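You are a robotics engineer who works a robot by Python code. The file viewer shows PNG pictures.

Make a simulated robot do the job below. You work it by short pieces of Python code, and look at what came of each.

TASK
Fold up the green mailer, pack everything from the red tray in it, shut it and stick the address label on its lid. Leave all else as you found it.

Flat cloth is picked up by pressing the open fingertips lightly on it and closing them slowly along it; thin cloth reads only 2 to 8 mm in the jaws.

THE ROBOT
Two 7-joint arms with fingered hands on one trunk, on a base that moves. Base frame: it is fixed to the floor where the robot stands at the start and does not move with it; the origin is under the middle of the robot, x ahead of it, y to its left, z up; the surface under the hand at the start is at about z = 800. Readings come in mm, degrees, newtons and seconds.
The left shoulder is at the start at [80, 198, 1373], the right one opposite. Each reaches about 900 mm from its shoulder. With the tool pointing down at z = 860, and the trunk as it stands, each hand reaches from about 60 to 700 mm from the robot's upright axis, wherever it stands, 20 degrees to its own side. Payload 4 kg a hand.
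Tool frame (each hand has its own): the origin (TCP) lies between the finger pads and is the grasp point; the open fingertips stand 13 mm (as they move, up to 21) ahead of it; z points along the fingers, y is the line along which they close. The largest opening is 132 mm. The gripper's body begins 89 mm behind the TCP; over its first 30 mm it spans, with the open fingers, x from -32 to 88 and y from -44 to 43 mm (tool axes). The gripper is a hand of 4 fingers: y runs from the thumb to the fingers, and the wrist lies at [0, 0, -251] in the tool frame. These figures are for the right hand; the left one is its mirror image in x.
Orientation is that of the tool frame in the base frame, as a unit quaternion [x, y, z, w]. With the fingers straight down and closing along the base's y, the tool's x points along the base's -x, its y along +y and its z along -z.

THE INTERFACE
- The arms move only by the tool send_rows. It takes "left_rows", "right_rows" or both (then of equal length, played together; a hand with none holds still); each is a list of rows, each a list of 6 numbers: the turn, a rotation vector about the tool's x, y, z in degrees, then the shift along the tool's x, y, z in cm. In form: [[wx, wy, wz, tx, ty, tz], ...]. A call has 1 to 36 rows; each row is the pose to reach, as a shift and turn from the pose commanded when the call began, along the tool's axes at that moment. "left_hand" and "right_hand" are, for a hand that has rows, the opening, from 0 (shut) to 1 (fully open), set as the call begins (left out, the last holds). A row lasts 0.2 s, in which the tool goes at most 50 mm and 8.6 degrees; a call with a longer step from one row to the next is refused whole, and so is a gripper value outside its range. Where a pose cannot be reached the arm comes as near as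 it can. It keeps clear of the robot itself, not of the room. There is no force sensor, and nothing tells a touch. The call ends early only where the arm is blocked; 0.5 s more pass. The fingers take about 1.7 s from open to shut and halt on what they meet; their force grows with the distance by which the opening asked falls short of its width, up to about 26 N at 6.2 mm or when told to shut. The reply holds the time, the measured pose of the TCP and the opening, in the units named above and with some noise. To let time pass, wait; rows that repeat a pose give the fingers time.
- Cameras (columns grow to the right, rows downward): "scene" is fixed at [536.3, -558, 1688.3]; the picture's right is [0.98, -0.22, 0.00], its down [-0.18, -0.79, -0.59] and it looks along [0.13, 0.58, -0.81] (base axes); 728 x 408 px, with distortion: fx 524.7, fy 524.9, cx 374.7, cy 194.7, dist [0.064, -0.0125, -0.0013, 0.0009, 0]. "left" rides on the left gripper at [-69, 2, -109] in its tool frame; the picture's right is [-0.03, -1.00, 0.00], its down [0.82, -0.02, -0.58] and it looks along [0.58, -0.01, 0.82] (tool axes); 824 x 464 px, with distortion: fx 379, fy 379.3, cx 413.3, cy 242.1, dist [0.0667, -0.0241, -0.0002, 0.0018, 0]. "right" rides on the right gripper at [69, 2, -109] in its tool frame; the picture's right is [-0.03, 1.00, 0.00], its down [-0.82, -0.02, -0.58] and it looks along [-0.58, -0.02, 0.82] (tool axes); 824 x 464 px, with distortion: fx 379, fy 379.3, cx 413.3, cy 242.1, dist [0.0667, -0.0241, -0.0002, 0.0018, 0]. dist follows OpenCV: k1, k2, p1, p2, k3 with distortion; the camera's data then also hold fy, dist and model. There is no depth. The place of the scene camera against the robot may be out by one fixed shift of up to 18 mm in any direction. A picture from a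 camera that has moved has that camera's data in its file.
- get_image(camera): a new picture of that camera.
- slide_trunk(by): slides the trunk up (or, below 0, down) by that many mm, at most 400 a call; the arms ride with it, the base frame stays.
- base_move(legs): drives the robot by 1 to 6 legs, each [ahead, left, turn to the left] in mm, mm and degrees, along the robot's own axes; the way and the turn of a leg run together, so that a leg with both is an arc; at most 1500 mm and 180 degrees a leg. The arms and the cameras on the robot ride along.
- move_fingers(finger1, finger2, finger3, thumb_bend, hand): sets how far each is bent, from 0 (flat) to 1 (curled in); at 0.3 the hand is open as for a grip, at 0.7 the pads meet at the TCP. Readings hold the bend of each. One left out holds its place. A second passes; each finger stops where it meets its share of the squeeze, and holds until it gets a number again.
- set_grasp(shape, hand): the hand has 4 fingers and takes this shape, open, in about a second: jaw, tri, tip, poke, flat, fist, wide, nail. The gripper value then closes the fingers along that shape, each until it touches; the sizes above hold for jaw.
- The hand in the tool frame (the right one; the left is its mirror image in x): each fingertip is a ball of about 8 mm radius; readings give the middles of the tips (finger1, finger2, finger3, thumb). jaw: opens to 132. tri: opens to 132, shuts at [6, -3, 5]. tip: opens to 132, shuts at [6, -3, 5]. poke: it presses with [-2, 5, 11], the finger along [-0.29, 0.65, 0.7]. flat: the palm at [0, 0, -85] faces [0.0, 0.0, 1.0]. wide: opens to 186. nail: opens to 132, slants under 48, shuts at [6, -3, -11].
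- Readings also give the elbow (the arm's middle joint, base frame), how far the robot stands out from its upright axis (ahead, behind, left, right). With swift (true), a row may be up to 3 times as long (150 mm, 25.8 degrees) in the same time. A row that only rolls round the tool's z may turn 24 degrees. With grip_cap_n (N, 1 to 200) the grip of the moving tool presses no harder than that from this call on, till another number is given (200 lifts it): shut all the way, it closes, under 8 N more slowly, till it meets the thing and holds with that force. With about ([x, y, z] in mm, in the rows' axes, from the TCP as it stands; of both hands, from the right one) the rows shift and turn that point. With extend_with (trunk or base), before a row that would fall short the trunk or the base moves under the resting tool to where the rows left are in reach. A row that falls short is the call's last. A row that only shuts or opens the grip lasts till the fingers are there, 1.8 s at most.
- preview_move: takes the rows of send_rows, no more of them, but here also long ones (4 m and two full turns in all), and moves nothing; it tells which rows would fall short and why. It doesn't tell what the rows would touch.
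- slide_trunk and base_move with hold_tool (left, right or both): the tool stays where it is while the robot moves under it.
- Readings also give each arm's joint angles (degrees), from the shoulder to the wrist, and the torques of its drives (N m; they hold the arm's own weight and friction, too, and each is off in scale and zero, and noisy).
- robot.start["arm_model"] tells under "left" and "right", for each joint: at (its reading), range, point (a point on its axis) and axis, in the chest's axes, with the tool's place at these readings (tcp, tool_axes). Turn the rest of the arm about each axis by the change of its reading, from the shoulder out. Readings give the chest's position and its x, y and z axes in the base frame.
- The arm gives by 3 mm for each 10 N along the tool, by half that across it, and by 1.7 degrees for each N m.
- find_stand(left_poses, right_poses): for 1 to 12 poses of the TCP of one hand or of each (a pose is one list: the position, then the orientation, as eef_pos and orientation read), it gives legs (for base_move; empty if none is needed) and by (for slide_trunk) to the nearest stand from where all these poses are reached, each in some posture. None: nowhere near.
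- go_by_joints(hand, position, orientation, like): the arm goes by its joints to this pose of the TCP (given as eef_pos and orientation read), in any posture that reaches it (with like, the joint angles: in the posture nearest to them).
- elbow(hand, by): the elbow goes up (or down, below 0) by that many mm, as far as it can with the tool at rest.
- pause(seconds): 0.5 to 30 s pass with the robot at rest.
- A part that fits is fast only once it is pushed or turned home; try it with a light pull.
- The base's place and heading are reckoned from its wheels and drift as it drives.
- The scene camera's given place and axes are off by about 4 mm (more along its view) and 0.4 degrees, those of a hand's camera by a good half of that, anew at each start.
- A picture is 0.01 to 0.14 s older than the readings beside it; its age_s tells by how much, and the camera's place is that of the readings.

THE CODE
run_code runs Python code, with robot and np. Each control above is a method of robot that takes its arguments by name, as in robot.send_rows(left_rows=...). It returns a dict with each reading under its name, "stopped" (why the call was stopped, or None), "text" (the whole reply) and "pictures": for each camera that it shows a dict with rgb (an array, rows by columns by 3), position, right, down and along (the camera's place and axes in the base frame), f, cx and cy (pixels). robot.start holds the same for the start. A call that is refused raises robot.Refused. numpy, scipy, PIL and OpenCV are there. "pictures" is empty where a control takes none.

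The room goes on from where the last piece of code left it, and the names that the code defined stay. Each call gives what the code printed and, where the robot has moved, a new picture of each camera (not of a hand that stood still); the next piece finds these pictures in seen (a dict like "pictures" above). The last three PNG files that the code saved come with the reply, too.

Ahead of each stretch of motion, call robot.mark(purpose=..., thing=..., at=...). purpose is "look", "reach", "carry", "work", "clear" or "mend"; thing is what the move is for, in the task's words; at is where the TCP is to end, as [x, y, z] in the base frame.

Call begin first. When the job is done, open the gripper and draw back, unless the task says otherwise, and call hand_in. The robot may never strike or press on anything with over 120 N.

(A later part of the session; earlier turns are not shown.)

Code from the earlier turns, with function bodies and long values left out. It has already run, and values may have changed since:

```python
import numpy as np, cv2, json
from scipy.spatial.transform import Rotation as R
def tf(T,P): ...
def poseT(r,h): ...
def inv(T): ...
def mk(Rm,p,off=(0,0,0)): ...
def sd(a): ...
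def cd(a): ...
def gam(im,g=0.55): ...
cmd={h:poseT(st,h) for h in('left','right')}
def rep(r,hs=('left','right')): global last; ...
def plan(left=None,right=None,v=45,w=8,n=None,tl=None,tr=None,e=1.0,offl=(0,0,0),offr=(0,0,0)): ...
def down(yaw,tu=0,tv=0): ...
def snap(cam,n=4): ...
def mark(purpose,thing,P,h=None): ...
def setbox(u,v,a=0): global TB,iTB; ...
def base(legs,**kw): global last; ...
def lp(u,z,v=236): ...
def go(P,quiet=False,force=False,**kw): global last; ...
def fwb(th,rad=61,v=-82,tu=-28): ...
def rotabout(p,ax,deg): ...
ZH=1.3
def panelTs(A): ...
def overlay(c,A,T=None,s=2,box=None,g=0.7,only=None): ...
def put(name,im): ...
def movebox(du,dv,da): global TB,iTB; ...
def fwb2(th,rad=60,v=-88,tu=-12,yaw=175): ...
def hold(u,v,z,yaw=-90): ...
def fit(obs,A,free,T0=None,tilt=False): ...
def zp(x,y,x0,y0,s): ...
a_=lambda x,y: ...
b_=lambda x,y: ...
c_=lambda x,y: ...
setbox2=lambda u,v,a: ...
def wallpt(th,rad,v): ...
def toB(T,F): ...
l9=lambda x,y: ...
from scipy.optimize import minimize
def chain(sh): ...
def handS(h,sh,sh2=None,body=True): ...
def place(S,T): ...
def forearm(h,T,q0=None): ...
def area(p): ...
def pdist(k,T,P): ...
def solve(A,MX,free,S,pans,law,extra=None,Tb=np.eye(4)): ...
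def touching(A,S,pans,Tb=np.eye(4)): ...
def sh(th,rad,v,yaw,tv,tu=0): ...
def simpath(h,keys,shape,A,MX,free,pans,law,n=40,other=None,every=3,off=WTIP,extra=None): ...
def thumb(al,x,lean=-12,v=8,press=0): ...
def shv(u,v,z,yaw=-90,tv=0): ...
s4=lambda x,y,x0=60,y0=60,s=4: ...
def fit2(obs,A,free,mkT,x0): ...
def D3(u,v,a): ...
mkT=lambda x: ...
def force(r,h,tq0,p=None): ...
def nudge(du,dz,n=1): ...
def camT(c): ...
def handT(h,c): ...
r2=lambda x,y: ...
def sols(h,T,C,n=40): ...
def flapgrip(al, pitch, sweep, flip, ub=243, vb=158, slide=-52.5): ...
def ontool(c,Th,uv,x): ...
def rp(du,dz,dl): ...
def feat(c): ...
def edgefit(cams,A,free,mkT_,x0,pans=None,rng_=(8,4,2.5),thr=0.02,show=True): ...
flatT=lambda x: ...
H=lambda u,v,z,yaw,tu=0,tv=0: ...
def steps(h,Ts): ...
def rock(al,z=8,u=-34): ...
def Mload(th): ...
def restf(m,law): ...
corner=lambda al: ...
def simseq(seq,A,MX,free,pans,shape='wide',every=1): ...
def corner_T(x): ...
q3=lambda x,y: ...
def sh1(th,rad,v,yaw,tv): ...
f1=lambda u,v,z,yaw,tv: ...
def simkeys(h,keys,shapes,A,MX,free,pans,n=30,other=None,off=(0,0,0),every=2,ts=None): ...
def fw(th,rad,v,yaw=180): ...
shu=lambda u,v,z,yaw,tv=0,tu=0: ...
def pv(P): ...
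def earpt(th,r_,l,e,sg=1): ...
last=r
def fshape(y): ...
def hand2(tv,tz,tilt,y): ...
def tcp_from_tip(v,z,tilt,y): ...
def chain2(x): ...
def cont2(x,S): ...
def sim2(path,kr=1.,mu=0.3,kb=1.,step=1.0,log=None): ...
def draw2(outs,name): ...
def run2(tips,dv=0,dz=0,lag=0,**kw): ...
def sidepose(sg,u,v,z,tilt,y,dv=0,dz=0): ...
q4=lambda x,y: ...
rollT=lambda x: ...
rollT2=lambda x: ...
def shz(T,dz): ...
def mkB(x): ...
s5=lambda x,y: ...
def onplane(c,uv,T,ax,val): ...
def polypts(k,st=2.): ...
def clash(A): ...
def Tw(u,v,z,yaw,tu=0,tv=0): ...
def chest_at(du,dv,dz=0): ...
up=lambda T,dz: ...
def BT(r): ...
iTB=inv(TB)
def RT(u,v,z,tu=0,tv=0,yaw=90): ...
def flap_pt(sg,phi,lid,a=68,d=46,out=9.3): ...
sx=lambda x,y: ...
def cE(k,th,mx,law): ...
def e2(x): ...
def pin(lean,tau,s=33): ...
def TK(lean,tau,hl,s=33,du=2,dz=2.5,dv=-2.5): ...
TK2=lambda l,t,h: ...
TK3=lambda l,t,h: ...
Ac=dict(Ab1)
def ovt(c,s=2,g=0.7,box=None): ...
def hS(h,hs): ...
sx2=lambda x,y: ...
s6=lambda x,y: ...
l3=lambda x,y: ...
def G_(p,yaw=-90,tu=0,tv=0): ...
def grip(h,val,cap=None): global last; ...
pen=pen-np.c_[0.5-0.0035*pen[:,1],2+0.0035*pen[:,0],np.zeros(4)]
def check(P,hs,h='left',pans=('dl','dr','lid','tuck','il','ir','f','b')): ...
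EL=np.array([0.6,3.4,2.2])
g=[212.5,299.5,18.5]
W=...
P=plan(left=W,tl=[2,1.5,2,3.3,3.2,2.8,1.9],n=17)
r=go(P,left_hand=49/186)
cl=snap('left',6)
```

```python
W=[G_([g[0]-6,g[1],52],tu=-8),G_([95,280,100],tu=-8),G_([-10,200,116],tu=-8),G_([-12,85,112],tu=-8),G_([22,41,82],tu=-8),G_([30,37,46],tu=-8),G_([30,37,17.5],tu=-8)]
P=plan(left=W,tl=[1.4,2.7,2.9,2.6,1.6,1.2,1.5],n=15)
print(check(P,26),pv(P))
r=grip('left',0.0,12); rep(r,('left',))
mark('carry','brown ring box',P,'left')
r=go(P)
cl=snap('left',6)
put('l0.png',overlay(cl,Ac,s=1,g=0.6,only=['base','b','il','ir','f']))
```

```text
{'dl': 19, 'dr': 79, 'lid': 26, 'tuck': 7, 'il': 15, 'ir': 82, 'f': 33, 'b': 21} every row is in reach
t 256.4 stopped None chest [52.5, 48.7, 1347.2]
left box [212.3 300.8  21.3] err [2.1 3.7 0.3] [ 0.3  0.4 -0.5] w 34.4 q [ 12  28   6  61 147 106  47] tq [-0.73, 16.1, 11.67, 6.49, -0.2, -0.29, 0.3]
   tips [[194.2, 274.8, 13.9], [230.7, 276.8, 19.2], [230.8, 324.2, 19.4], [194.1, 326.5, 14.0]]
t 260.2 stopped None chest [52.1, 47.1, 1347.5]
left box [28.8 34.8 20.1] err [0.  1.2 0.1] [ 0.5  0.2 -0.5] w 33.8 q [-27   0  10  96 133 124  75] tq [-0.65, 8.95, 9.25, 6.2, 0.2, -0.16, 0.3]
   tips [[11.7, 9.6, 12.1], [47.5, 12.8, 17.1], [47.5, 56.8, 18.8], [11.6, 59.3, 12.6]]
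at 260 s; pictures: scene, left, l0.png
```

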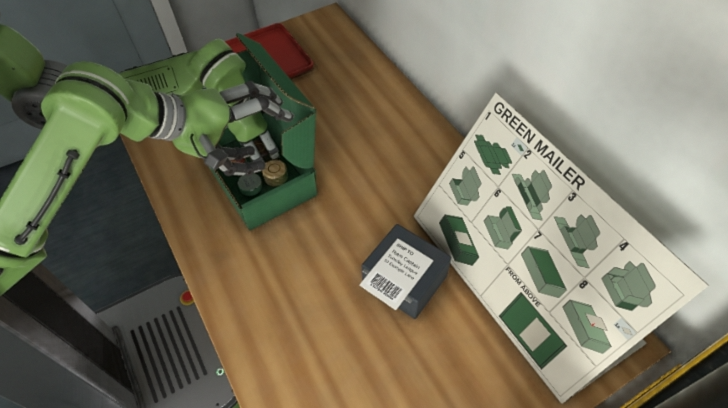

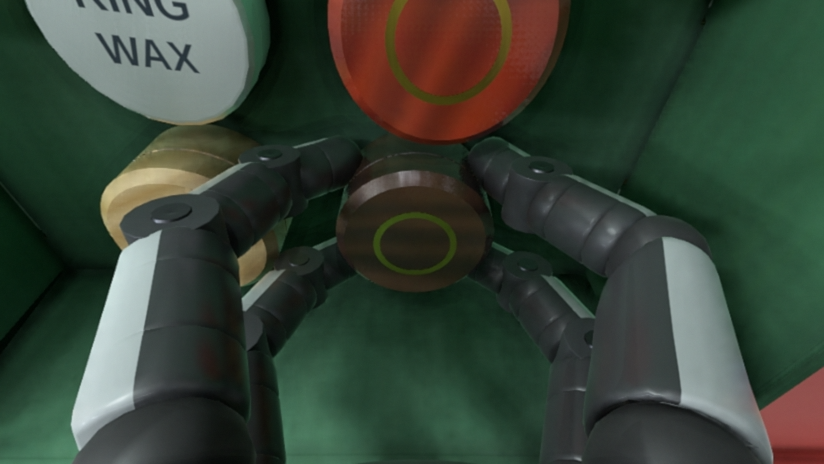

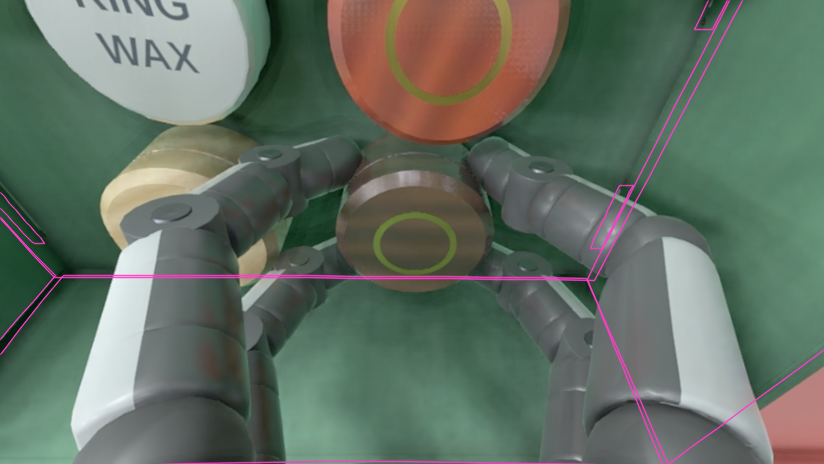

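```python
pc=pen.mean(0); d=(pen[2]+pen[3]-pen[0]-pen[1]); pa=np.degrees(np.arctan2(d[1],d[0])); print(pc,pa)
g=[pc[0]-1,pc[1]+2,17.3]
W=[G_([30,37,18.5],tu=-8),G_([24,41,68],tu=-8),G_([-10,90,108],tu=-7),G_([-14,200,112],-89,-4,3),G_([g[0]-8,g[1]-4,66],-90+pa,-1,6),G_(g,-90+pa,0,7)]
P=plan(left=W,tl=[2,1.5,1.7,2.6,2.6,2.1],n=13)
print(check(P,33),len(P['left']))
mark('reach','pen box',P,'left')
r=go(P,left_hand=50/186)
cl=snap('left',6); cs=snap('scene')
th={}; put('l.png',ovt(cl))
put('s.png',cv2.resize(gam(cs['rgb'],0.6)[0:260,120:400],None,fx=4,fy=4,interpolation=cv2.INTER_CUBIC))
```

```text
[ 32.613775 287.53765   25.      ] 3.0743995274995926
{'dl': 13, 'dr': 79, 'lid': 26, 'tuck': 10, 'il': 12, 'ir': 80, 'f': 33, 'b': 21} 13
t 264.3 stopped None chest [51.6, 47.6, 1347.4]
left box [ 34.4 290.9  22.5] err [3.4 4.2 2.7] [ 0.8 -0.  -0.3] w 50.2 q [ 18  -4  19  90 135 136  28] tq [-1.09, 7.73, 9.19, 5.54, 0.35, -0.01, 0.32]
   tips [[17.8, 256.1, 19.9], [54.2, 258.4, 21.3], [50.9, 323.0, 14.1], [14.3, 322.2, 14.0]]
at 264 s; pictures: scene, left, l.png, s.png
```

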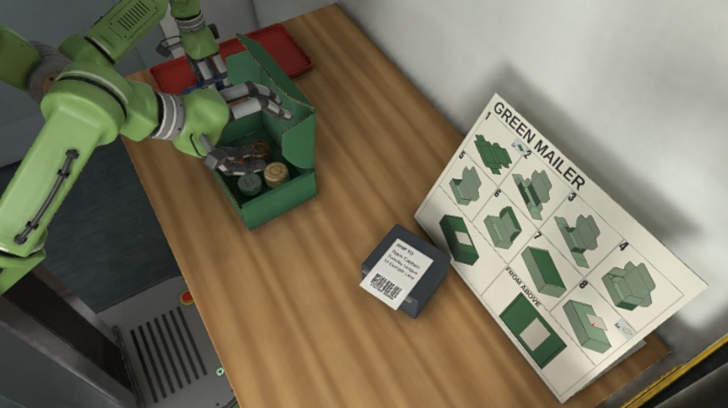

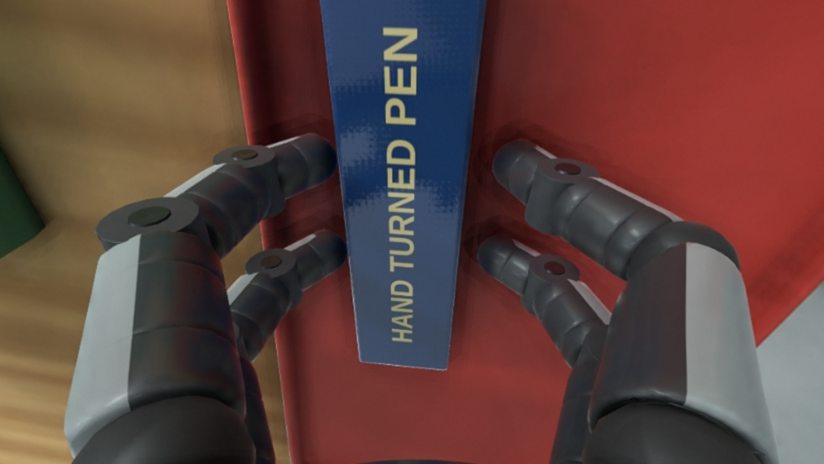

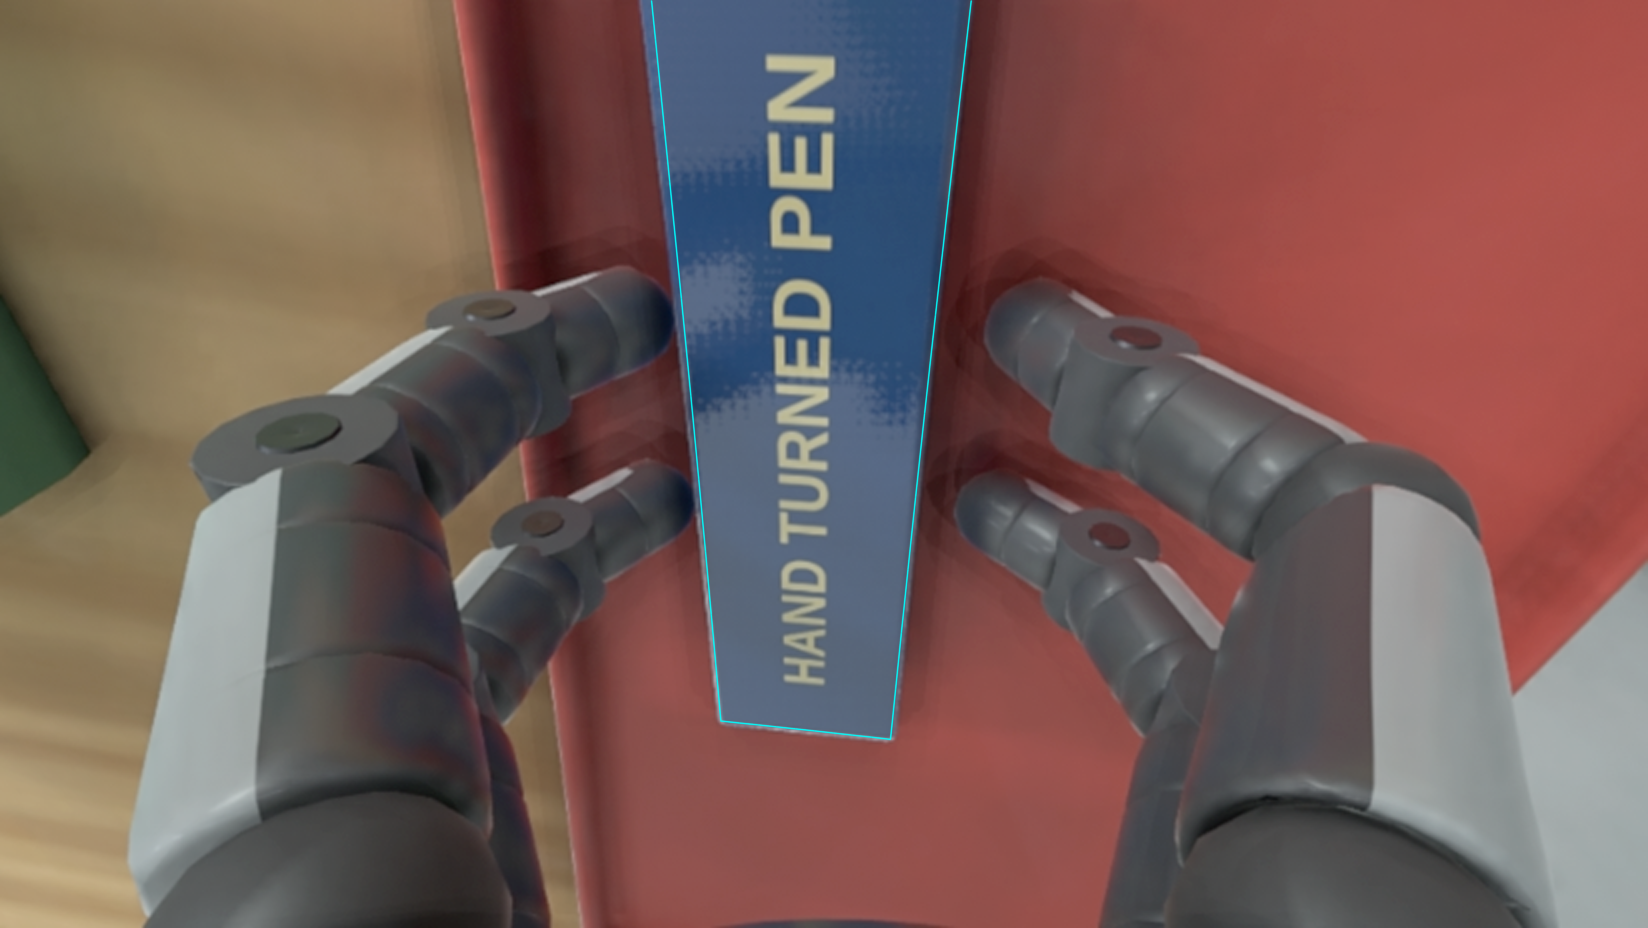

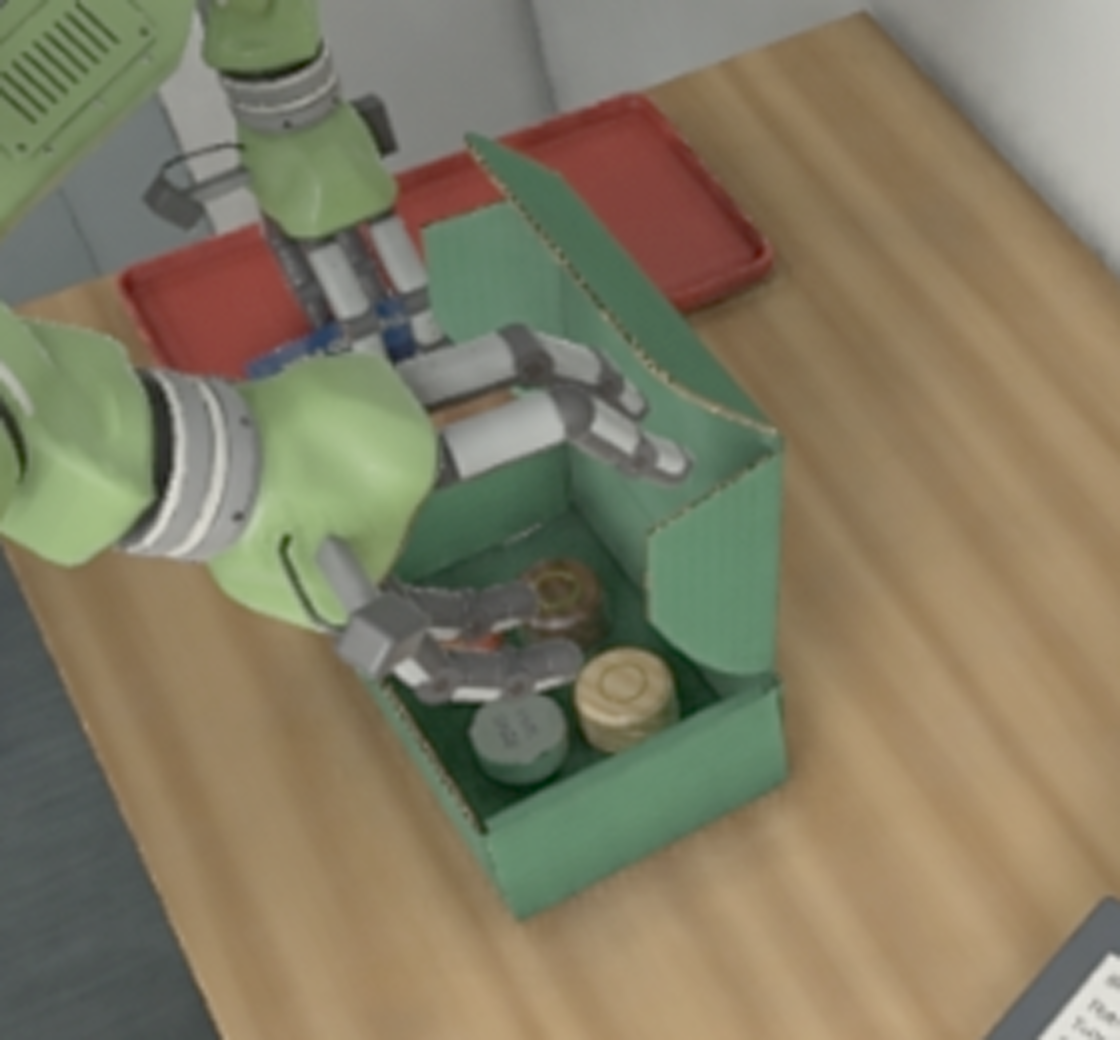

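```python
Tg=iTB@poseT(last,'left')
pb=np.array([[*(pen[0,:2]*(1-s)*(1-t)+pen[1,:2]*(1-s)*t+pen[2,:2]*s*t+pen[3,:2]*s*(1-t)),z] for s in np.linspace(0,1,12) for t in(0,1) for z in(4,25)])
pbt=tf(inv(Tg),pb+[0,2,0])
def Rl(yaw): return R.from_euler('z',yaw-(-90+pa),degrees=True).as_matrix()@down(-90+pa,0,7)
def GP(p,yaw): return mk(Rl(yaw),np.array(p,float)-EL,(0,0,4.7))
W=[GP([g[0]-4,g[1],52],-84),GP([-15,272,104],-55),GP([-44,200,116],-18),GP([-42,85,114],-2),GP([0,12,96],0),GP([17,3,70],0),GP([18,3,45.3],0)]
P=plan(left=W,tl=[1.5,3.8,4.6,2.8,2.2,1.3,1.5],n=19)
print(check(P,27),len(P['left']),pv(P))
PT=panelTs(Ac); m={}
for a in P['left']:
    Q=tf(iTB@a@mk(np.eye(3),[0,0,0]),pbt)+EL
    for k in('dl','dr','lid','il','ir','f','b'): m[k]=min(m.get(k,999),int(pdist(k,PT[k],Q).min()))
print(m,'final pen',Q.min(0).round(1),Q.max(0).round(1))
```

```text
{'dl': 24, 'dr': 25, 'lid': 9, 'tuck': 14, 'il': 26, 'ir': 75, 'f': 24, 'b': 12} 21 every row is in reach
{'dl': 48, 'dr': 44, 'lid': 43, 'il': 15, 'ir': 40, 'f': 24, 'b': 39} final pen [ -0.6 -72.4  31.1] [38.3 74.8 52.9]
at 264 s; pictures: scene
```

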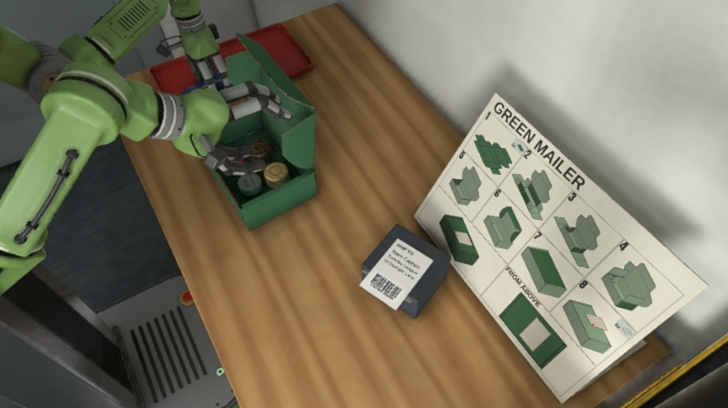

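```python
W[-1]=GP([19.5,3,45.6],0); W[-2]=GP([18.5,3,70],0)
P=plan(left=W,tl=[1.5,3.8,4.6,2.8,2.2,1.3,1.5],n=19)
r=grip('left',0.0,12); rep(r,('left',))
mark('carry','pen box',P,'left')
r=go(P)
cl=snap('left',6); cs=snap('scene',8); cr=snap('right',6)
put('l0.png',overlay(cl,Ac,s=2,g=0.6,only=['base','b','il','ir','f','lid','dl']))
put('s.png',cv2.resize(gam(cs['rgb'],0.6)[0:260,120:400],None,fx=4,fy=4,interpolation=cv2.INTER_CUBIC))
```

```text
t 265.0 stopped None chest [51.2, 48.3, 1347.1]
left box [ 34.3 291.   22.1] err [3.3 4.3 2.3] [ 1.  -0.1 -0.3] w 38.5 q [ 18  -4  18  90 135 136  28] tq [-0.91, 8.77, 9.6, 5.18, 0.3, 0.3, 0.33]
   tips [[17.4, 263.2, 20.0], [53.1, 264.4, 19.6], [51.3, 320.1, 14.2], [14.1, 316.1, 14.8]]
t 269.6 stopped None chest [50.4, 47.9, 1347.2]
left box [17.4  0.7 50.3] err [-1.   1.1  2.2] [ 0.4  0.1 -0.4] w 36.3 q [-32   8   0 104 126 135 163] tq [-0.49, 7.71, 7.36, 4.41, 0.14, -0.2, 0.24]
   tips [[42.4, -17.4, 48.1], [42.9, 18.7, 47.9], [-7.0, 18.7, 43.7], [-7.2, -17.1, 42.5]]
at 270 s; pictures: scene, left, l0.png, s.png
```

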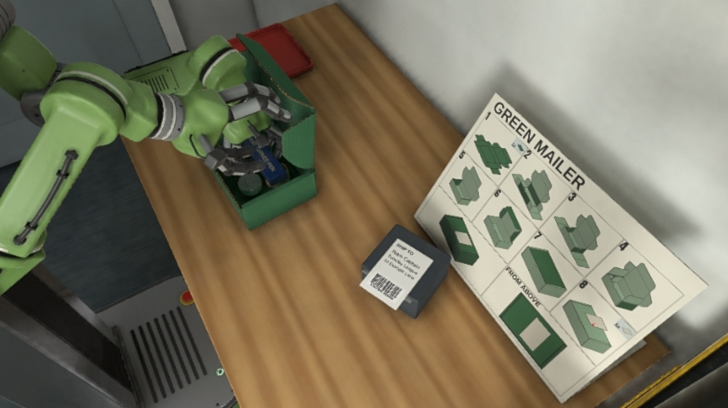

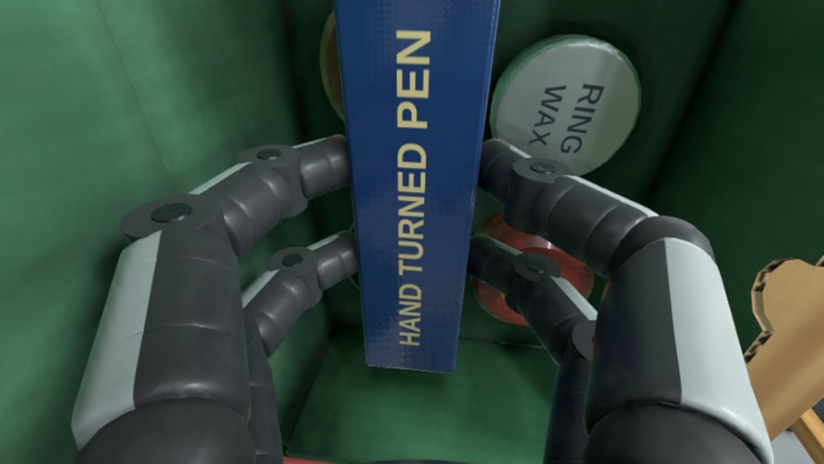

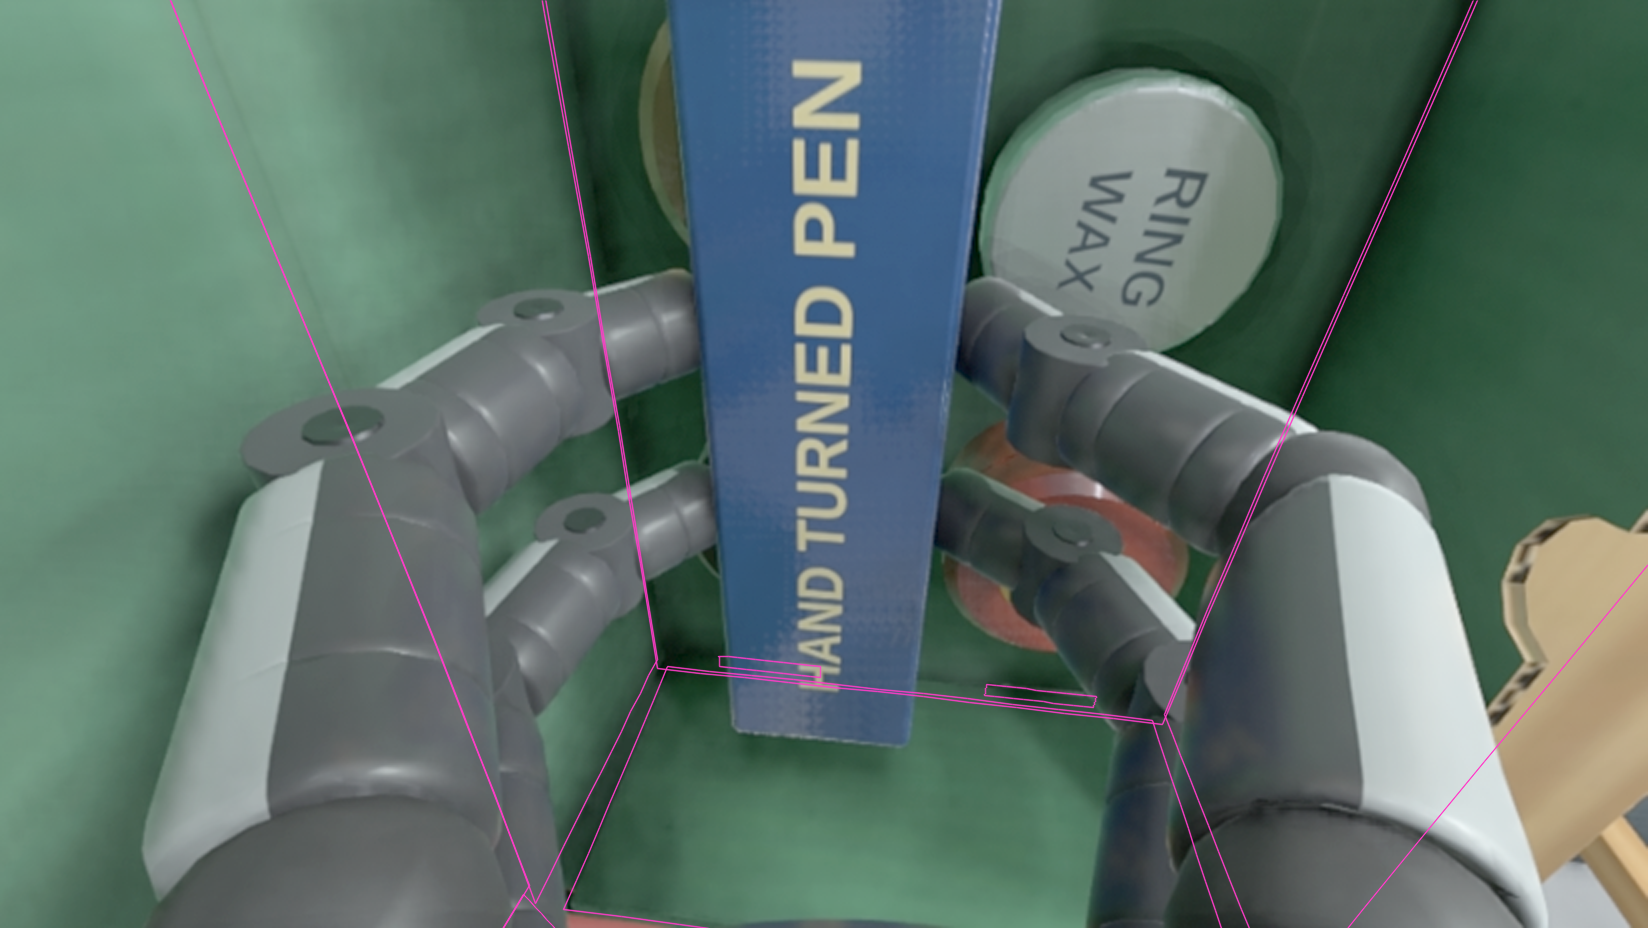

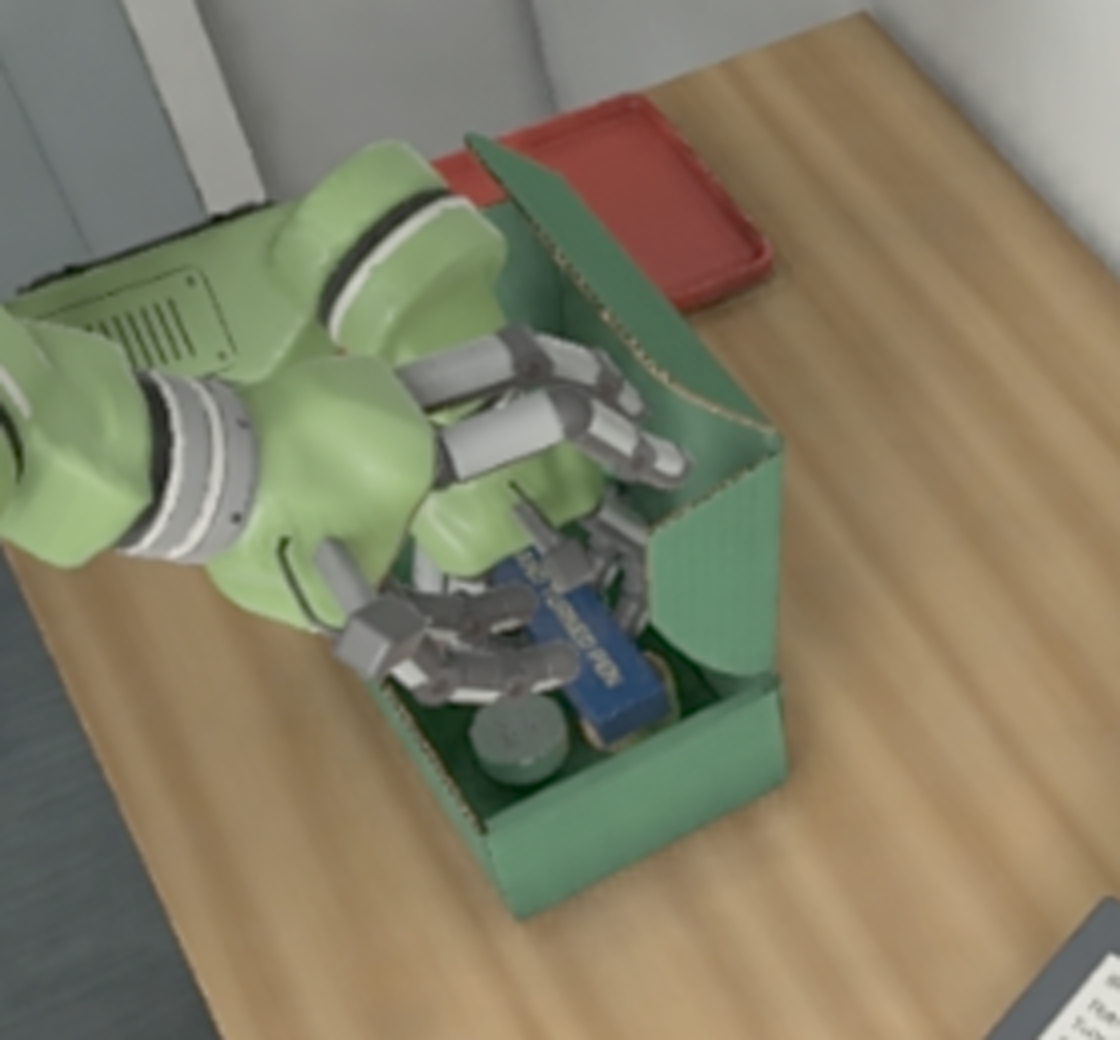

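```python
HG=np.array([82.4,76.1]); WTOP=np.array([-81.5,75.5]); WBOT=np.array([-77.,1.3])
def hand3(fu,fz,lean,y):
    """claw in the (u,z) plane, given by the middle of its FRONT fingertips; lean<0 = wrist toward the robot"""
    c=fshape(y); S=[]
    for s in(-1,1):
        for (a,b,r0,r1,n) in((0,1,12,11,8),(1,2,11,9.5,8),(2,3,9.5,8,5)):
            for t in np.linspace(0,1,n)[1:]:
                p=c[a]*(1-t)+c[b]*t; S.append([s*p[0],p[1],r0*(1-t)+r1*t])
    for yy in(-30,-15,0,15,30): S.append([yy,-99,14])
    S=np.array(S); ey=np.array([cd(lean),-sd(lean)]); ez=np.array([-sd(lean),-cd(lean)])
    Q=S[:,:1]*ey+S[:,1:2]*ez; Q+=np.array([fu,fz])-Q[17]
    return np.c_[Q,S[:,2]]
def chain3(x):
    h=HG+[x[2],0]; d=np.array([e2(x[0]),e2(x[0]-x[1])]); return np.array([h,h+150*d[0],h+150*d[0]+70*d[1]]),d
L3=np.array([150.,70.])
def cont3(x,S):
    P,d=chain3(x); q=S[:,None,:2]-P[None,:2]; t=np.clip((q*d).sum(-1),0,L3); e=q-t[...,None]*d
    dist=np.linalg.norm(e,axis=-1); k=dist.argmin(1); i=np.arange(len(S))
    return S[:,2]+1.25-dist[i,k],k,t[i,k],e[i,k]/np.maximum(dist[i,k],1e-6)[:,None]
WL_=np.array([[*(WTOP+(WBOT-WTOP)*t),1.25] for t in np.linspace(0,1,60)])
def sim3(path,Ml=220,Mt=260,muf=0.8,mub=0.4,mut=0.5,W=2.6,xi=(99,50,0),mxi=(18,100),step=1.5,kc=4.):
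    x=np.array(xi,float); ml,mt=mxi; c=np.pi/180; out=[]; Sp=np.vstack([hand3(*path[0]),WL_+[x[2],0,0]]); nh=len(Sp)-len(WL_); mxF=0
    mus=np.r_[np.full(nh,muf),np.full(len(WL_),mub)]
    for a,b in zip(path,path[1:]):
        a=np.array(a,float);b=np.array(b,float); n=max(1,int(np.abs(hand3(*a)-hand3(*b)).max()/step))
        for s in np.arange(1,n+1)/n:
            Hs=hand3(*(a+(b-a)*s)); pen,k,t,nn=cont3(x,Sp); N=kc*np.maximum(pen,0); act=np.where(N>0)[0]
            P0,d0=chain3(x); pt0=P0[k[act]]+t[act,None]*d0[k[act]]; tg=np.c_[-nn[act,1],nn[act,0]]; x0=x.copy()
            Nz=W+(N[:nh]*nn[:nh,1]).sum()
            def cre(ph,mx,M):
                r0=0.45*mx; K=0.82*M/(mx-r0); return c*((0.5*K*(ph-r0)**2) if ph<=mx else 0.5*K*(mx-r0)**2+0.82*M*(ph-mx))
            def E(y):
                S=np.vstack([Hs,WL_+[y[2],0,0]]); P,d=chain3(y)
                e=cre(108-y[0],ml,Ml)+cre(y[1],mt,Mt)+c*0.18*(Ml*np.sqrt((y[0]-x0[0])**2+1e-3)+Mt*np.sqrt((y[1]-x0[1])**2+1e-3))
                e+=0.21*(P[0,1]+P[1,1])/2+0.064*(P[1,1]+P[2,1])/2+0.5*kc*(np.maximum(cont3(y,S)[0],0)**2).sum()+mut*max(Nz,0)*np.sqrt((y[2]-x0[2])**2+1e-3)+5*max(0,2.5-P[2,1])**2
                if len(act):
                    pt=P[k[act]]+t[act,None]*d[k[act]]; sl=((pt-pt0-(S-Sp)[act,:2])*tg).sum(1); e+=(mus[act]*N[act]*np.sqrt(sl**2+1e-3)).sum()
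                return e
            x=minimize(E,x,method='L-BFGS-B',bounds=[(x[0]-1.0,x[0]+1.0),(x[1]-3,x[1]+3),(x[2]-2,x[2]+2)],options=dict(maxiter=60,eps=1e-4)).x
            ml=max(ml,108-x[0]); mt=max(mt,x[1]); Sp=np.vstack([Hs,WL_+[x[2],0,0]]); mxF=max(mxF,kc*np.maximum(cont3(x,Sp)[0][:nh],0).sum())
        pen,k,t,nn=cont3(x,Sp); nm=lambda i:('F%d'%i if i<18 else 'R%d'%(i-18) if i<36 else 'palm' if i<nh else 'wall')
        out.append((x.copy(),chain3(x)[0][2]-[x[2],0],' '.join('%s@%s%d:%.1f'%(nm(i),'LT'[k[i]],t[i],kc*pen[i]) for i in np.where(pen>0.02)[0])))
    return out,mxF
def tuckpt(th,tau,d,out=9.25):
    ps=th-tau; return HG+150*e2(th)+d*e2(ps)+out*e2(ps+90)
def lidpt(th,a,out=9.25): return HG+a*e2(th)+out*e2(th+90)
print(np.round(hand3(0,0,0,60)[[17,35]]))
keys=[(99,50,40),(85,56,40),(70,62,40),(58,72,40),(48,86,40),(40,97,40),(33,103,40),(26,104,40),(22,103,40)]
for k in keys:
    f=tuckpt(*k); print(k,f.round(1),'lid a=45',lidpt(k[0],45).round(1),'span',np.linalg.norm(lidpt(k[0],45)-f).round(),'lean',np.degrees(np.arctan2(*(lidpt(k[0],45)-f)[::-1]*[-1,1])).round(),'tip',chain3((k[0],k[1],0))[0][2].round(1))
```

```text
[[  0.   0.   8.]
 [120.   0.   8.]]
(99, 50, 40) [ 86.6 260.5] lid a=45 [ 98.6 119.1] span 142.0 lean 85.0 tip [ 59.9 277.1]
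(85, 56, 40) [ 38.8 253. ] lid a=45 [ 87.7 121.7] span 140.0 lean 70.0 tip [  8.1 259.5]
(70, 62, 40) [ -7.2 231.8] lid a=45 [ 75.7 121.5] span 138.0 lean 53.0 tip [-38.2 226.8]
(58, 72, 40) [-38.1 202.6] lid a=45 [ 66.4 119.2] span 134.0 lean 39.0 tip [-65.  186.4]
(48, 86, 40) [-55.2 170.2] lid a=45 [ 59.2 115.7] span 127.0 lean 25.0 tip [-73.1 144.5]
(40, 97, 40) [-62. 144.] lid a=45 [ 53.9 112.1] span 120.0 lean 15.0 tip [-70.6 113.8]
(33, 103, 40) [-65.8 123.4] lid a=45 [ 49.7 108.4] span 116.0 lean 7.0 tip [-67.3  92. ]
(26, 104, 40) [-69.8 104.7] lid a=45 [ 46.  104.1] span 116.0 lean 0.0 tip [-67.   73.4]
(22, 103, 40) [-72.1  94.2] lid a=45 [ 44.1 101.5] span 116.0 lean -4.0 tip [-67.6  63.2]
at 270 s; pictures: none, as the robot has not moved
```

```python
HS=33
keys=[(99,50,38,-5),(85,57,40,-7),(70,64,42,-10),(58,74,44,-14),(48,88,45,-18),(40,98,45,-21),(33,103,44,-22),(26,104,42,-21),(20,103,41,-15)]
def mkpath(keys,du=0,dz=0):
    p=[(*(tuckpt(th_,ta,d)+[du,dz]),ln,HS) for th_,ta,d,ln in keys]
    return [(p[0][0]+14,p[0][1]+16,p[0][2],HS)]+p
def show(path,**kw):
    o,mx=sim3(path,**kw); print(kw,'maxF %.1f'%mx)
    for (x,tip,s),p in zip(o,path[1:]): print('   ',np.round(p[:3]),x.round(),'tip',tip.round(),s)
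show(mkpath(keys),mut=5)
show(mkpath(keys),mut=5,muf=0.3)
show(mkpath(keys),mut=5,Ml=120,muf=0.6)
```

```text
{'mut': 5} maxF 14.3
    [ 88. 259.  -5.] [99. 50. -0.] tip [ 60. 277.] F17@T38:0.4
    [ 38. 252.  -7.] [83. 51. -0.] tip [  6. 262.] F17@T37:1.0
    [-10. 231. -10.] [67. 55. -0.] tip [-44. 229.] F17@T36:0.9
    [-42. 200. -14.] [53. 61. -0.] tip [-77. 186.] F17@T33:1.2
    [-58. 166. -18.] [42. 76. -0.] tip [-88. 136.] F17@T29:5.6
    [-64. 139. -21.] [33. 89.  0.] tip [-83.  99.] F17@T26:8.3
    [-67. 120. -22.] [25. 97.  0.] tip [-76.  74.] F17@T24:10.1
    [-70. 103. -21.] [19. 98.  0.] tip [-73.  56.] F17@T23:10.2
    [-73.  88. -15.] [13. 98.  1.] tip [-70.  40.] F17@T22:7.0 R17@L96:7.3
{'mut': 5, 'muf': 0.3} maxF 11.2
    [ 88. 259.  -5.] [99. 50. -0.] tip [ 60. 277.] F17@T38:0.4
    [ 38. 252.  -7.] [83. 51. -0.] tip [  6. 263.] F17@T36:1.3
    [-10. 231. -10.] [67. 54. -0.] tip [-45. 229.] F17@T36:1.3
    [-42. 200. -14.] [52. 57. -0.] tip [-80. 188.] F17@T30:1.4
    [-58. 166. -18.] [36. 57. -0.] tip [-104.  139.] F17@T17:3.2
    [-64. 139. -21.] [23. 57.  0.] tip [-114.   96.] F17@T4:4.0
    [-67. 120. -22.] [14. 56.  0.] tip [-115.   65.] F17@L150:2.4
    [-70. 103. -21.] [ 7. 54.  0.] tip [-115.   44.] F17@L150:1.9 wall@T24:0.6
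    [-73.  88. -15.] [ 3. 29.  0.] tip [-130.   53.] F17@T2:11.2 wall@T16:6.7 wall@T16:2.1
{'mut': 5, 'Ml': 120, 'muf': 0.6} maxF 9.6
    [ 88. 259.  -5.] [99. 50. -0.] tip [ 60. 277.] F17@T38:0.2
    [ 38. 252.  -7.] [83. 50. -0.] tip [  5. 263.] F17@T36:0.6
    [-10. 231. -10.] [66. 51. -0.] tip [-47. 231.] F17@T34:0.5
    [-42. 200. -14.] [50. 52. -0.] tip [-83. 190.] F17@T28:0.5
    [-58. 166. -18.] [35. 52.  0.] tip [-107.  142.] F17@T16:2.4
    [-64. 139. -21.] [23. 52.  0.] tip [-117.  100.] F17@T4:3.3
    [-67. 120. -22.] [14. 52.  0.] tip [-118.   69.] F17@L150:2.6
    [-70. 103. -21.] [ 7. 52.  0.] tip [-116.   45.] F17@L150:0.5
    [-73.  88. -15.] [ 3. 27.  0.] tip [-131.   54.] F17@T2:9.6 wall@T15:6.9 wall@T16:2.2
at 270 s; pictures: none, as the robot has not moved
```

```python
def fing2(c,s):
    S=[]
    for (a,b,r0,r1,n) in((0,1,12,11,8),(1,2,11,9.5,8),(2,3,9.5,8,5)):
        for t in np.linspace(0,1,n)[1:]:
            p=c[a]*(1-t)+c[b]*t; S.append([s*p[0],p[1],r0*(1-t)+r1*t])
    return S
_S3=np.array(fing2(fshape(74),-1)+fing2(fshape(8),1)+[[yy,-99,14] for yy in(-30,-15,0,15,30)])
def hand3(fu,fz,lean,lu,lz):
    ey=np.array([cd(lean),-sd(lean)]); ez=np.array([-sd(lean),-cd(lean)])
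    Q=_S3[:,:1]*ey+_S3[:,1:2]*ez; Q+=np.array([fu,fz])-Q[35]
    return np.vstack([np.c_[Q,_S3[:,2]],[lu,lz,8]])
def mkpath(keys,du=0,dz=0,dl=0):
    return [(*(tuckpt(th_,ta,d)+[du,dz]),ln,*lidpt(th_,a,9.25+dl+off)) for th_,ta,d,ln,a,off in keys]
keys=[(97,102,42,-64,70,40),(85,103,42,-64,70,40),(70,103,42,-62,70,40),(70,103,42,-62,70,0),(58,103,42,-60,70,0),(46,104,42,-56,70,0),(34,104,42,-53,70,0),(26,104,42,-52,70,0),(20,104,42,-52,70,0)]
def show(path,**kw):
    o,mx=sim3(path,xi=(97,102,0),mxi=(18,103),**kw); print(kw,'maxF %.1f'%mx)
    for (x,tip,s),p in list(zip(o,path[1:]))[1::2]: print('   ',np.round(p),x.round(),'tip',tip.round(),s.replace('wall','L/w'))
for kw,pk in [(dict(),{}),(dict(muf=0.3),{}),(dict(Ml=120,muf=0.4),{}),(dict(Ml=300,muf=0.4),{}),(dict(muf=0.4),dict(dl=3)),(dict(muf=0.4),dict(dl=-3)),(dict(mut=0.35,muf=0.6),{})]:
    print(pk); show(mkpath(keys,**pk),**kw)
```

```text
{}
{} maxF 6.1
    [ -9. 202. -62. 105. 159.] [ 69. 101.   0.] tip [-30. 179.] R17@T40:3.9
    [-33. 180. -60.  53. 140.] [ 56. 100.   1.] tip [-52. 153.] R17@T38:3.9
    [-65. 124. -53.  30. 123.] [30. 86. 11.] tip [-86.  92.] R17@T37:2.8
    [-72.  87. -52.  20. 109.] [15. 76. 16.] tip [-96.  53.] R17@T36:2.5 L/w@T43:0.6
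{}
{'muf': 0.3} maxF 7.8
    [ -9. 202. -62. 105. 159.] [ 70. 101.   0.] tip [-29. 180.] R17@T42:3.8
    [-33. 180. -60.  53. 140.] [ 57. 101.   1.] tip [-50. 154.] R17@T41:3.8
    [-65. 124. -53.  30. 123.] [32. 94.  6.] tip [-78.  92.] R17@T39:3.4 palm@L74:0.6
    [-72.  87. -52.  20. 109.] [16. 78. 16.] tip [-95.  56.] R17@T39:2.4 L/w@T46:0.5
{}
{'Ml': 120, 'muf': 0.4} maxF 6.2
    [ -9. 202. -62. 105. 159.] [ 69. 101.   1.] tip [-31. 179.] R17@T39:3.9
    [-33. 180. -60.  53. 140.] [56. 99.  2.] tip [-53. 153.] R17@T38:3.9
    [-65. 124. -53.  30. 123.] [29. 82. 13.] tip [-91.  92.] R17@T36:2.3
    [-72.  87. -52.  20. 109.] [14. 75. 16.] tip [-98.  52.] R17@T35:1.6
{}
{'Ml': 300, 'muf': 0.4} maxF 11.4
    [ -9. 202. -62. 105. 159.] [ 74. 103.   0.] tip [-21. 186.] R17@T51:3.6
    [-33. 180. -60.  53. 140.] [ 59. 102.  -0.] tip [-46. 156.] R17@T43:3.7 palm@L69:2.7
    [-65. 124. -53.  30. 123.] [ 33. 100.   2.] tip [-70.  94.] R17@T41:3.7 palm@L71:0.8
    [-72.  87. -52.  20. 109.] [19. 94.  6.] tip [-78.  56.] R17@T40:3.2 palm@L75:1.0
{'dl': 3}
{'muf': 0.4} maxF 6.1
    [ -9. 202. -62. 108. 160.] [ 69. 101.   0.] tip [-30. 179.] R17@T40:3.9
    [-33. 180. -60.  56. 142.] [ 57. 100.   1.] tip [-51. 153.] R17@T39:3.9
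    [-65. 124. -53.  31. 125.] [30. 87. 11.] tip [-86.  93.] R17@T38:2.7
    [-72.  87. -52.  21. 112.] [15. 77. 16.] tip [-96.  55.] R17@T38:2.4 L/w@T44:0.6
{'dl': -3}
{'muf': 0.4} maxF 11.3
    [ -9. 202. -62. 102. 158.] [ 69. 101.   0.] tip [-30. 179.] R17@T40:3.9
    [-33. 180. -60.  51. 139.] [ 56. 100.   1.] tip [-52. 151.] R17@T36:4.3 palm@L70:2.2
    [-65. 124. -53.  28. 120.] [30. 94.  5.] tip [-78.  87.] R17@T33:3.9 palm@L73:1.0
    [-72.  87. -52.  19. 106.] [16. 93.  6.] tip [-78.  51.] R17@T34:1.8 palm@L75:1.6 L/w@T70:1.1
{}
{'mut': 0.35, 'muf': 0.6} maxF 6.1
    [ -9. 202. -62. 105. 159.] [ 69. 101.   0.] tip [-30. 179.] R17@T40:3.9
    [-33. 180. -60.  53. 140.] [56. 98.  3.] tip [-53. 153.] R17@T39:3.8
    [-65. 124. -53.  30. 123.] [30. 86. 11.] tip [-87.  92.] R17@T37:2.7 palm@L78:0.2
    [-72.  87. -52.  20. 109.] [15. 74. 17.] tip [-98.  54.] R17@T37:1.5
at 270 s; pictures: none, as the robot has not moved
```

```python
def show(path,xi,mxi,**kw):
    o,mx=sim3(path,xi=xi,mxi=mxi,**kw); print(kw,'maxF %.1f'%mx,' | '.join('%d/%d %s'%(round(x[0]),round(x[1]),s.replace('R17@T','d')) for x,tip,s in o),'tip',o[-1][1].round(),'slide',o[-1][0][2].round(1))
keys=[(97,95,35,-62,70,90),(85,96,35,-62,70,90),(70,98,35,-61,70,90),(58,99,35,-59,70,90),(46,101,35,-56,70,90),(34,103,35,-53,70,90),(26,104,35,-52,70,90),(18,104,35,-52,70,90)]
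for kw in [dict(),dict(muf=0.3),dict(Ml=120,muf=0.3),dict(Ml=300,muf=0.3),dict(Ml=300,Mt=200,muf=0.4),dict(muf=0.15)]:
    show(mkpath(keys,dz=-1.5),(97,95,0),(18,100),mut=5,**kw)
print('no backstop, first part'); 
for kw in [dict(mut=0.35),dict(mut=0.5,W=1.8)]: show(mkpath(keys[:3],dz=-1.5),(97,95,0),(18,100),**kw)
for p in mkpath(keys):
    S=hand3(*p)[:36]; print(np.round(p[:3]),'lower fingers to wall',(np.linalg.norm(S[:18,None,:2]-WL_[None,:,:2],axis=-1)-S[:18,2:3]-1.25).min().round(),'upper',(np.linalg.norm(S[18:,None,:2]-WL_[None,:,:2],axis=-1)-S[18:,2:3]-1.25).min().round(),'zmin',(S[:,1]-S[:,2]).min().round())
```

```text
{'mut': 5} maxF 10.9 84/96 d33:4.5 | 68/97 d31:5.0 | 56/98 d29:5.3 | 43/99 d27:6.5 | 30/100 d26:7.1 | 22/100 R16@T19:1.2 d25:7.7 | 13/101 R16@T18:2.3 d24:5.4 tip [-67.  41.] slide 0.7
{'mut': 5, 'muf': 0.3} maxF 10.3 84/96 d33:4.5 | 68/97 d31:4.9 | 56/98 d30:5.2 | 43/99 d28:6.3 | 30/100 d27:6.9 | 22/100 R16@T20:0.8 d26:7.5 | 14/101 R16@T19:1.9 d25:5.2 tip [-67.  42.] slide 0.7
{'mut': 5, 'Ml': 120, 'muf': 0.3} maxF 10.9 84/96 d33:4.5 | 68/97 d30:5.0 | 55/98 d29:5.4 | 43/99 d27:6.5 | 30/100 d26:7.2 | 22/100 R16@T19:1.2 d25:7.7 | 13/100 R16@T18:2.3 d24:5.4 tip [-67.  40.] slide 0.8
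{'mut': 5, 'Ml': 300, 'muf': 0.3} maxF 7.4 85/96 d34:4.7 | 70/98 d36:4.7 | 59/99 d38:4.8 | 47/101 d38:4.9 | 36/102 d40:5.0 | 28/102 d41:5.1 | 22/103 d46:4.7 tip [-68.  62.] slide 0.4
{'mut': 5, 'Ml': 300, 'Mt': 200, 'muf': 0.4} maxF 5.6 85/97 d35:3.6 | 72/99 d40:3.7 | 61/101 d44:3.7 | 51/102 d48:3.7 | 41/104 d55:3.5 | 45/102 R14@T70:0.4 R15@T70:1.5 | 59/63  tip [-65. 199.] slide 0.2
{'mut': 5, 'muf': 0.15} maxF 7.1 85/96 d35:5.1 | 72/99 d40:5.1 | 61/100 d44:5.0 | 51/102 d48:4.9 | 50/104 R16@T70:2.4 | 64/64  | 68/60 palm@L121:0.8 tip [-42. 226.] slide 0.2
no backstop, first part
{'mut': 0.35} maxF 7.7 84/96 d33:4.5 | 68/97 d31:4.9 tip [-35. 181.] slide 0.5
{'mut': 0.5, 'W': 1.8} maxF 7.7 84/96 d33:4.5 | 68/97 d31:4.9 tip [-35. 181.] slide 0.4
[ 66. 235. -62.] lower fingers to wall 124.0 upper 208.0 zmin 155.0
[ 33. 228. -62.] lower fingers to wall 97.0 upper 182.0 zmin 148.0
[ -4. 209. -61.] lower fingers to wall 63.0 upper 145.0 zmin 129.0
[-30. 187. -59.] lower fingers to wall 33.0 upper 114.0 zmin 109.0
[-49. 161. -56.] lower fingers to wall 13.0 upper 82.0 zmin 85.0
[-63. 131. -53.] lower fingers to wall 22.0 upper 49.0 zmin 57.0
[-69. 110. -52.] lower fingers to wall 30.0 upper 27.0 zmin 37.0
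[-72.  88. -52.] lower fingers to wall 35.0 upper 7.0 zmin 16.0
at 270 s; pictures: none, as the robot has not moved
```

```python
movebox(-1.5,1,0.2); Ac.update(lid=-5.4,tuck=52,dl=67,dr=90)
OL=(18,102,-13); OLF=(-18,102,-13); YL=-112
def LT(p,off=OL,yaw=YL): return mk(down(yaw),np.array(p,float)-[0.8,3,2],off)
def flapL(th_,phi,a=80,d=45,out=9.3):
    PT=panelTs({**Ac,'lid':Ac['lid']+(99.5-th_),'dl':phi}); return tf(PT['dl'],[152+a,110+d,ZH-out])
print(flapL(99.5,67).round(),flapL(99.5,92).round(),flapL(70,92).round())
L0=iTB@cmd['left']
def GQ(p,yaw,tu): return G_(p,yaw,tu)
W1=[mk(L0[:3,:3],L0[:3,3]+[0,0,1]),GQ([12,6,82],-2,-7),GQ([-20,45,108],-18,-5),GQ([-38,130,120],-45,-2),GQ([-22,225,138],-72,0)]
P1=plan(left=W1,tl=[2,1.4,2,3.3,3.3],n=12)
print(check(P1,32),len(P1['left']),pv(P1))
VR=15; ER=np.array([-2,5.5,-3])
def PIN(th_,tau,lean,s=42,ez=-3):
    p=HG+150*e2(th_)+s*e2(th_-tau); return mk(down(180,lean,0),[p[0]+2,VR-5.5,p[1]-ez],(0,0,3))
_c=dict(cmd); cmd['left']=P1['left'][-1]
pre=flapL(99.5,67)+[0,16,0]
P2=plan(left=[LT(pre+[-22,22,-4],yaw=-98),LT(pre)],right=[H(28,-95,283,180,-50),H(66,-5,264,180,-50),PIN(99.5,52,-50)],tl=[3,2.5],tr=[2,2.3,1.2],n=8,offl=OL)
PT=panelTs(Ac)
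for i,(a,b) in enumerate(zip(P2['left'],P2['right'])):
    SL=place(hS('left',min(102,32+11*(i+1))),iTB@a); SR=place(hS('right',max(36,47-8*i)),iTB@b)
    print(tf(iTB@a,OL).round(),{k:int((pdist(k,PT[k],SL[:,:3])-SL[:,3]).min()) for k in('dl','lid')},(iTB@b)[:3,3].round(),{k:int((pdist(k,PT[k],SR[:,:3])-SR[:,3]).min()) for k in('dr','tuck','lid')},(np.linalg.norm(SL[:,None,:3]-SR[None,:,:3],axis=-1)-SL[:,None,3]-SR[None,:,3]).min().round())
cmd.update(_c)
for nm,T in [('guide',LT(flapL(99.5,92))),('guide70',LT(flapL(70,92))),('back',LT([92,30,60],OLF))]:
    fa,q,e=forearm('left',T,[10,0,20,80,130,130,20]); print(nm,T[:3,3].round(),q.round(),round(e,1))
```

```text
box in table frame [17.4 51.1] 3.0
[ 58. 136. 161.] [ 51. 118. 163.] [ 13. 118. 136.]
{'dl': 17, 'dr': 25, 'lid': 5, 'tuck': 11, 'il': 25, 'ir': 75, 'f': 25, 'b': 7} 15 every row is in reach
[ 27. 138. 154.] {'dl': 38, 'lid': 96} [  -4. -163.  289.] {'dr': 79, 'tuck': 65, 'lid': 119} 296.0
[ 30. 154. 154.] {'dl': 47, 'lid': 99} [  12. -130.  287.] {'dr': 58, 'tuck': 38, 'lid': 101} 285.0
[ 34. 165. 154.] {'dl': 53, 'lid': 97} [ 27. -97. 283.] {'dr': 46, 'tuck': 22, 'lid': 89} 267.0
[ 35. 171. 155.] {'dl': 51, 'lid': 92} [ 42. -62. 277.] {'dr': 43, 'tuck': 18, 'lid': 77} 239.0
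[ 37. 170. 156.] {'dl': 40, 'lid': 82} [ 56. -27. 269.] {'dr': 63, 'tuck': 20, 'lid': 62} 196.0
[ 44. 165. 157.] {'dl': 25, 'lid': 67} [ 67.  -4. 264.] {'dr': 82, 'tuck': 23, 'lid': 51} 157.0
[ 54. 155. 159.] {'dl': 15, 'lid': 52} [ 75.   8. 261.] {'dr': 92, 'tuck': 24, 'lid': 41} 132.0
[ 58. 149. 159.] {'dl': 11, 'lid': 45} [ 78.   9. 260.] {'dr': 94, 'tuck': 22, 'lid': 38} 124.0
guide [ 72. 216. 148.] [  3. -11.  55.  74. 106. 164.  -6.] 0.0
guide70 [ 33. 216. 121.] [  3. -16.  48.  86. 107. 163.  -5.] 0.0
back [146. 115.  45.] [ -9.  18.  16.  68. 135. 128.  35.] 0.0
at 270 s; pictures: scene
```

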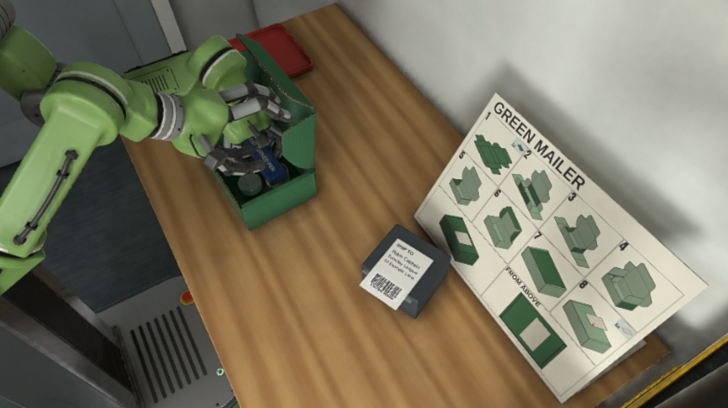

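```python
import inspect
print(len(P1['left']),len(P2['left']))
mark('clear','pen box',P1,'left')
r=go(P1,left_hand=48/186)
c=snap('scene'); put_=None
```

```text
15 8
t 273.9 stopped None chest [51.7, 47.8, 1347.7]
left box [-21.3 225.3 142.2] err [1.3 3.7 1.7] [ 0.4  0.2 -0.5] w 47.7 q [  4 -38  69  86 110 159  37] tq [-0.68, 4.71, 11.75, 6.37, 0.07, 0.01, 0.29]
   tips [[-28.8, 188.9, 136.6], [5.7, 199.9, 137.0], [-15.0, 261.4, 137.4], [-48.3, 250.2, 136.6]]
at 274 s; pictures: scene, left
```

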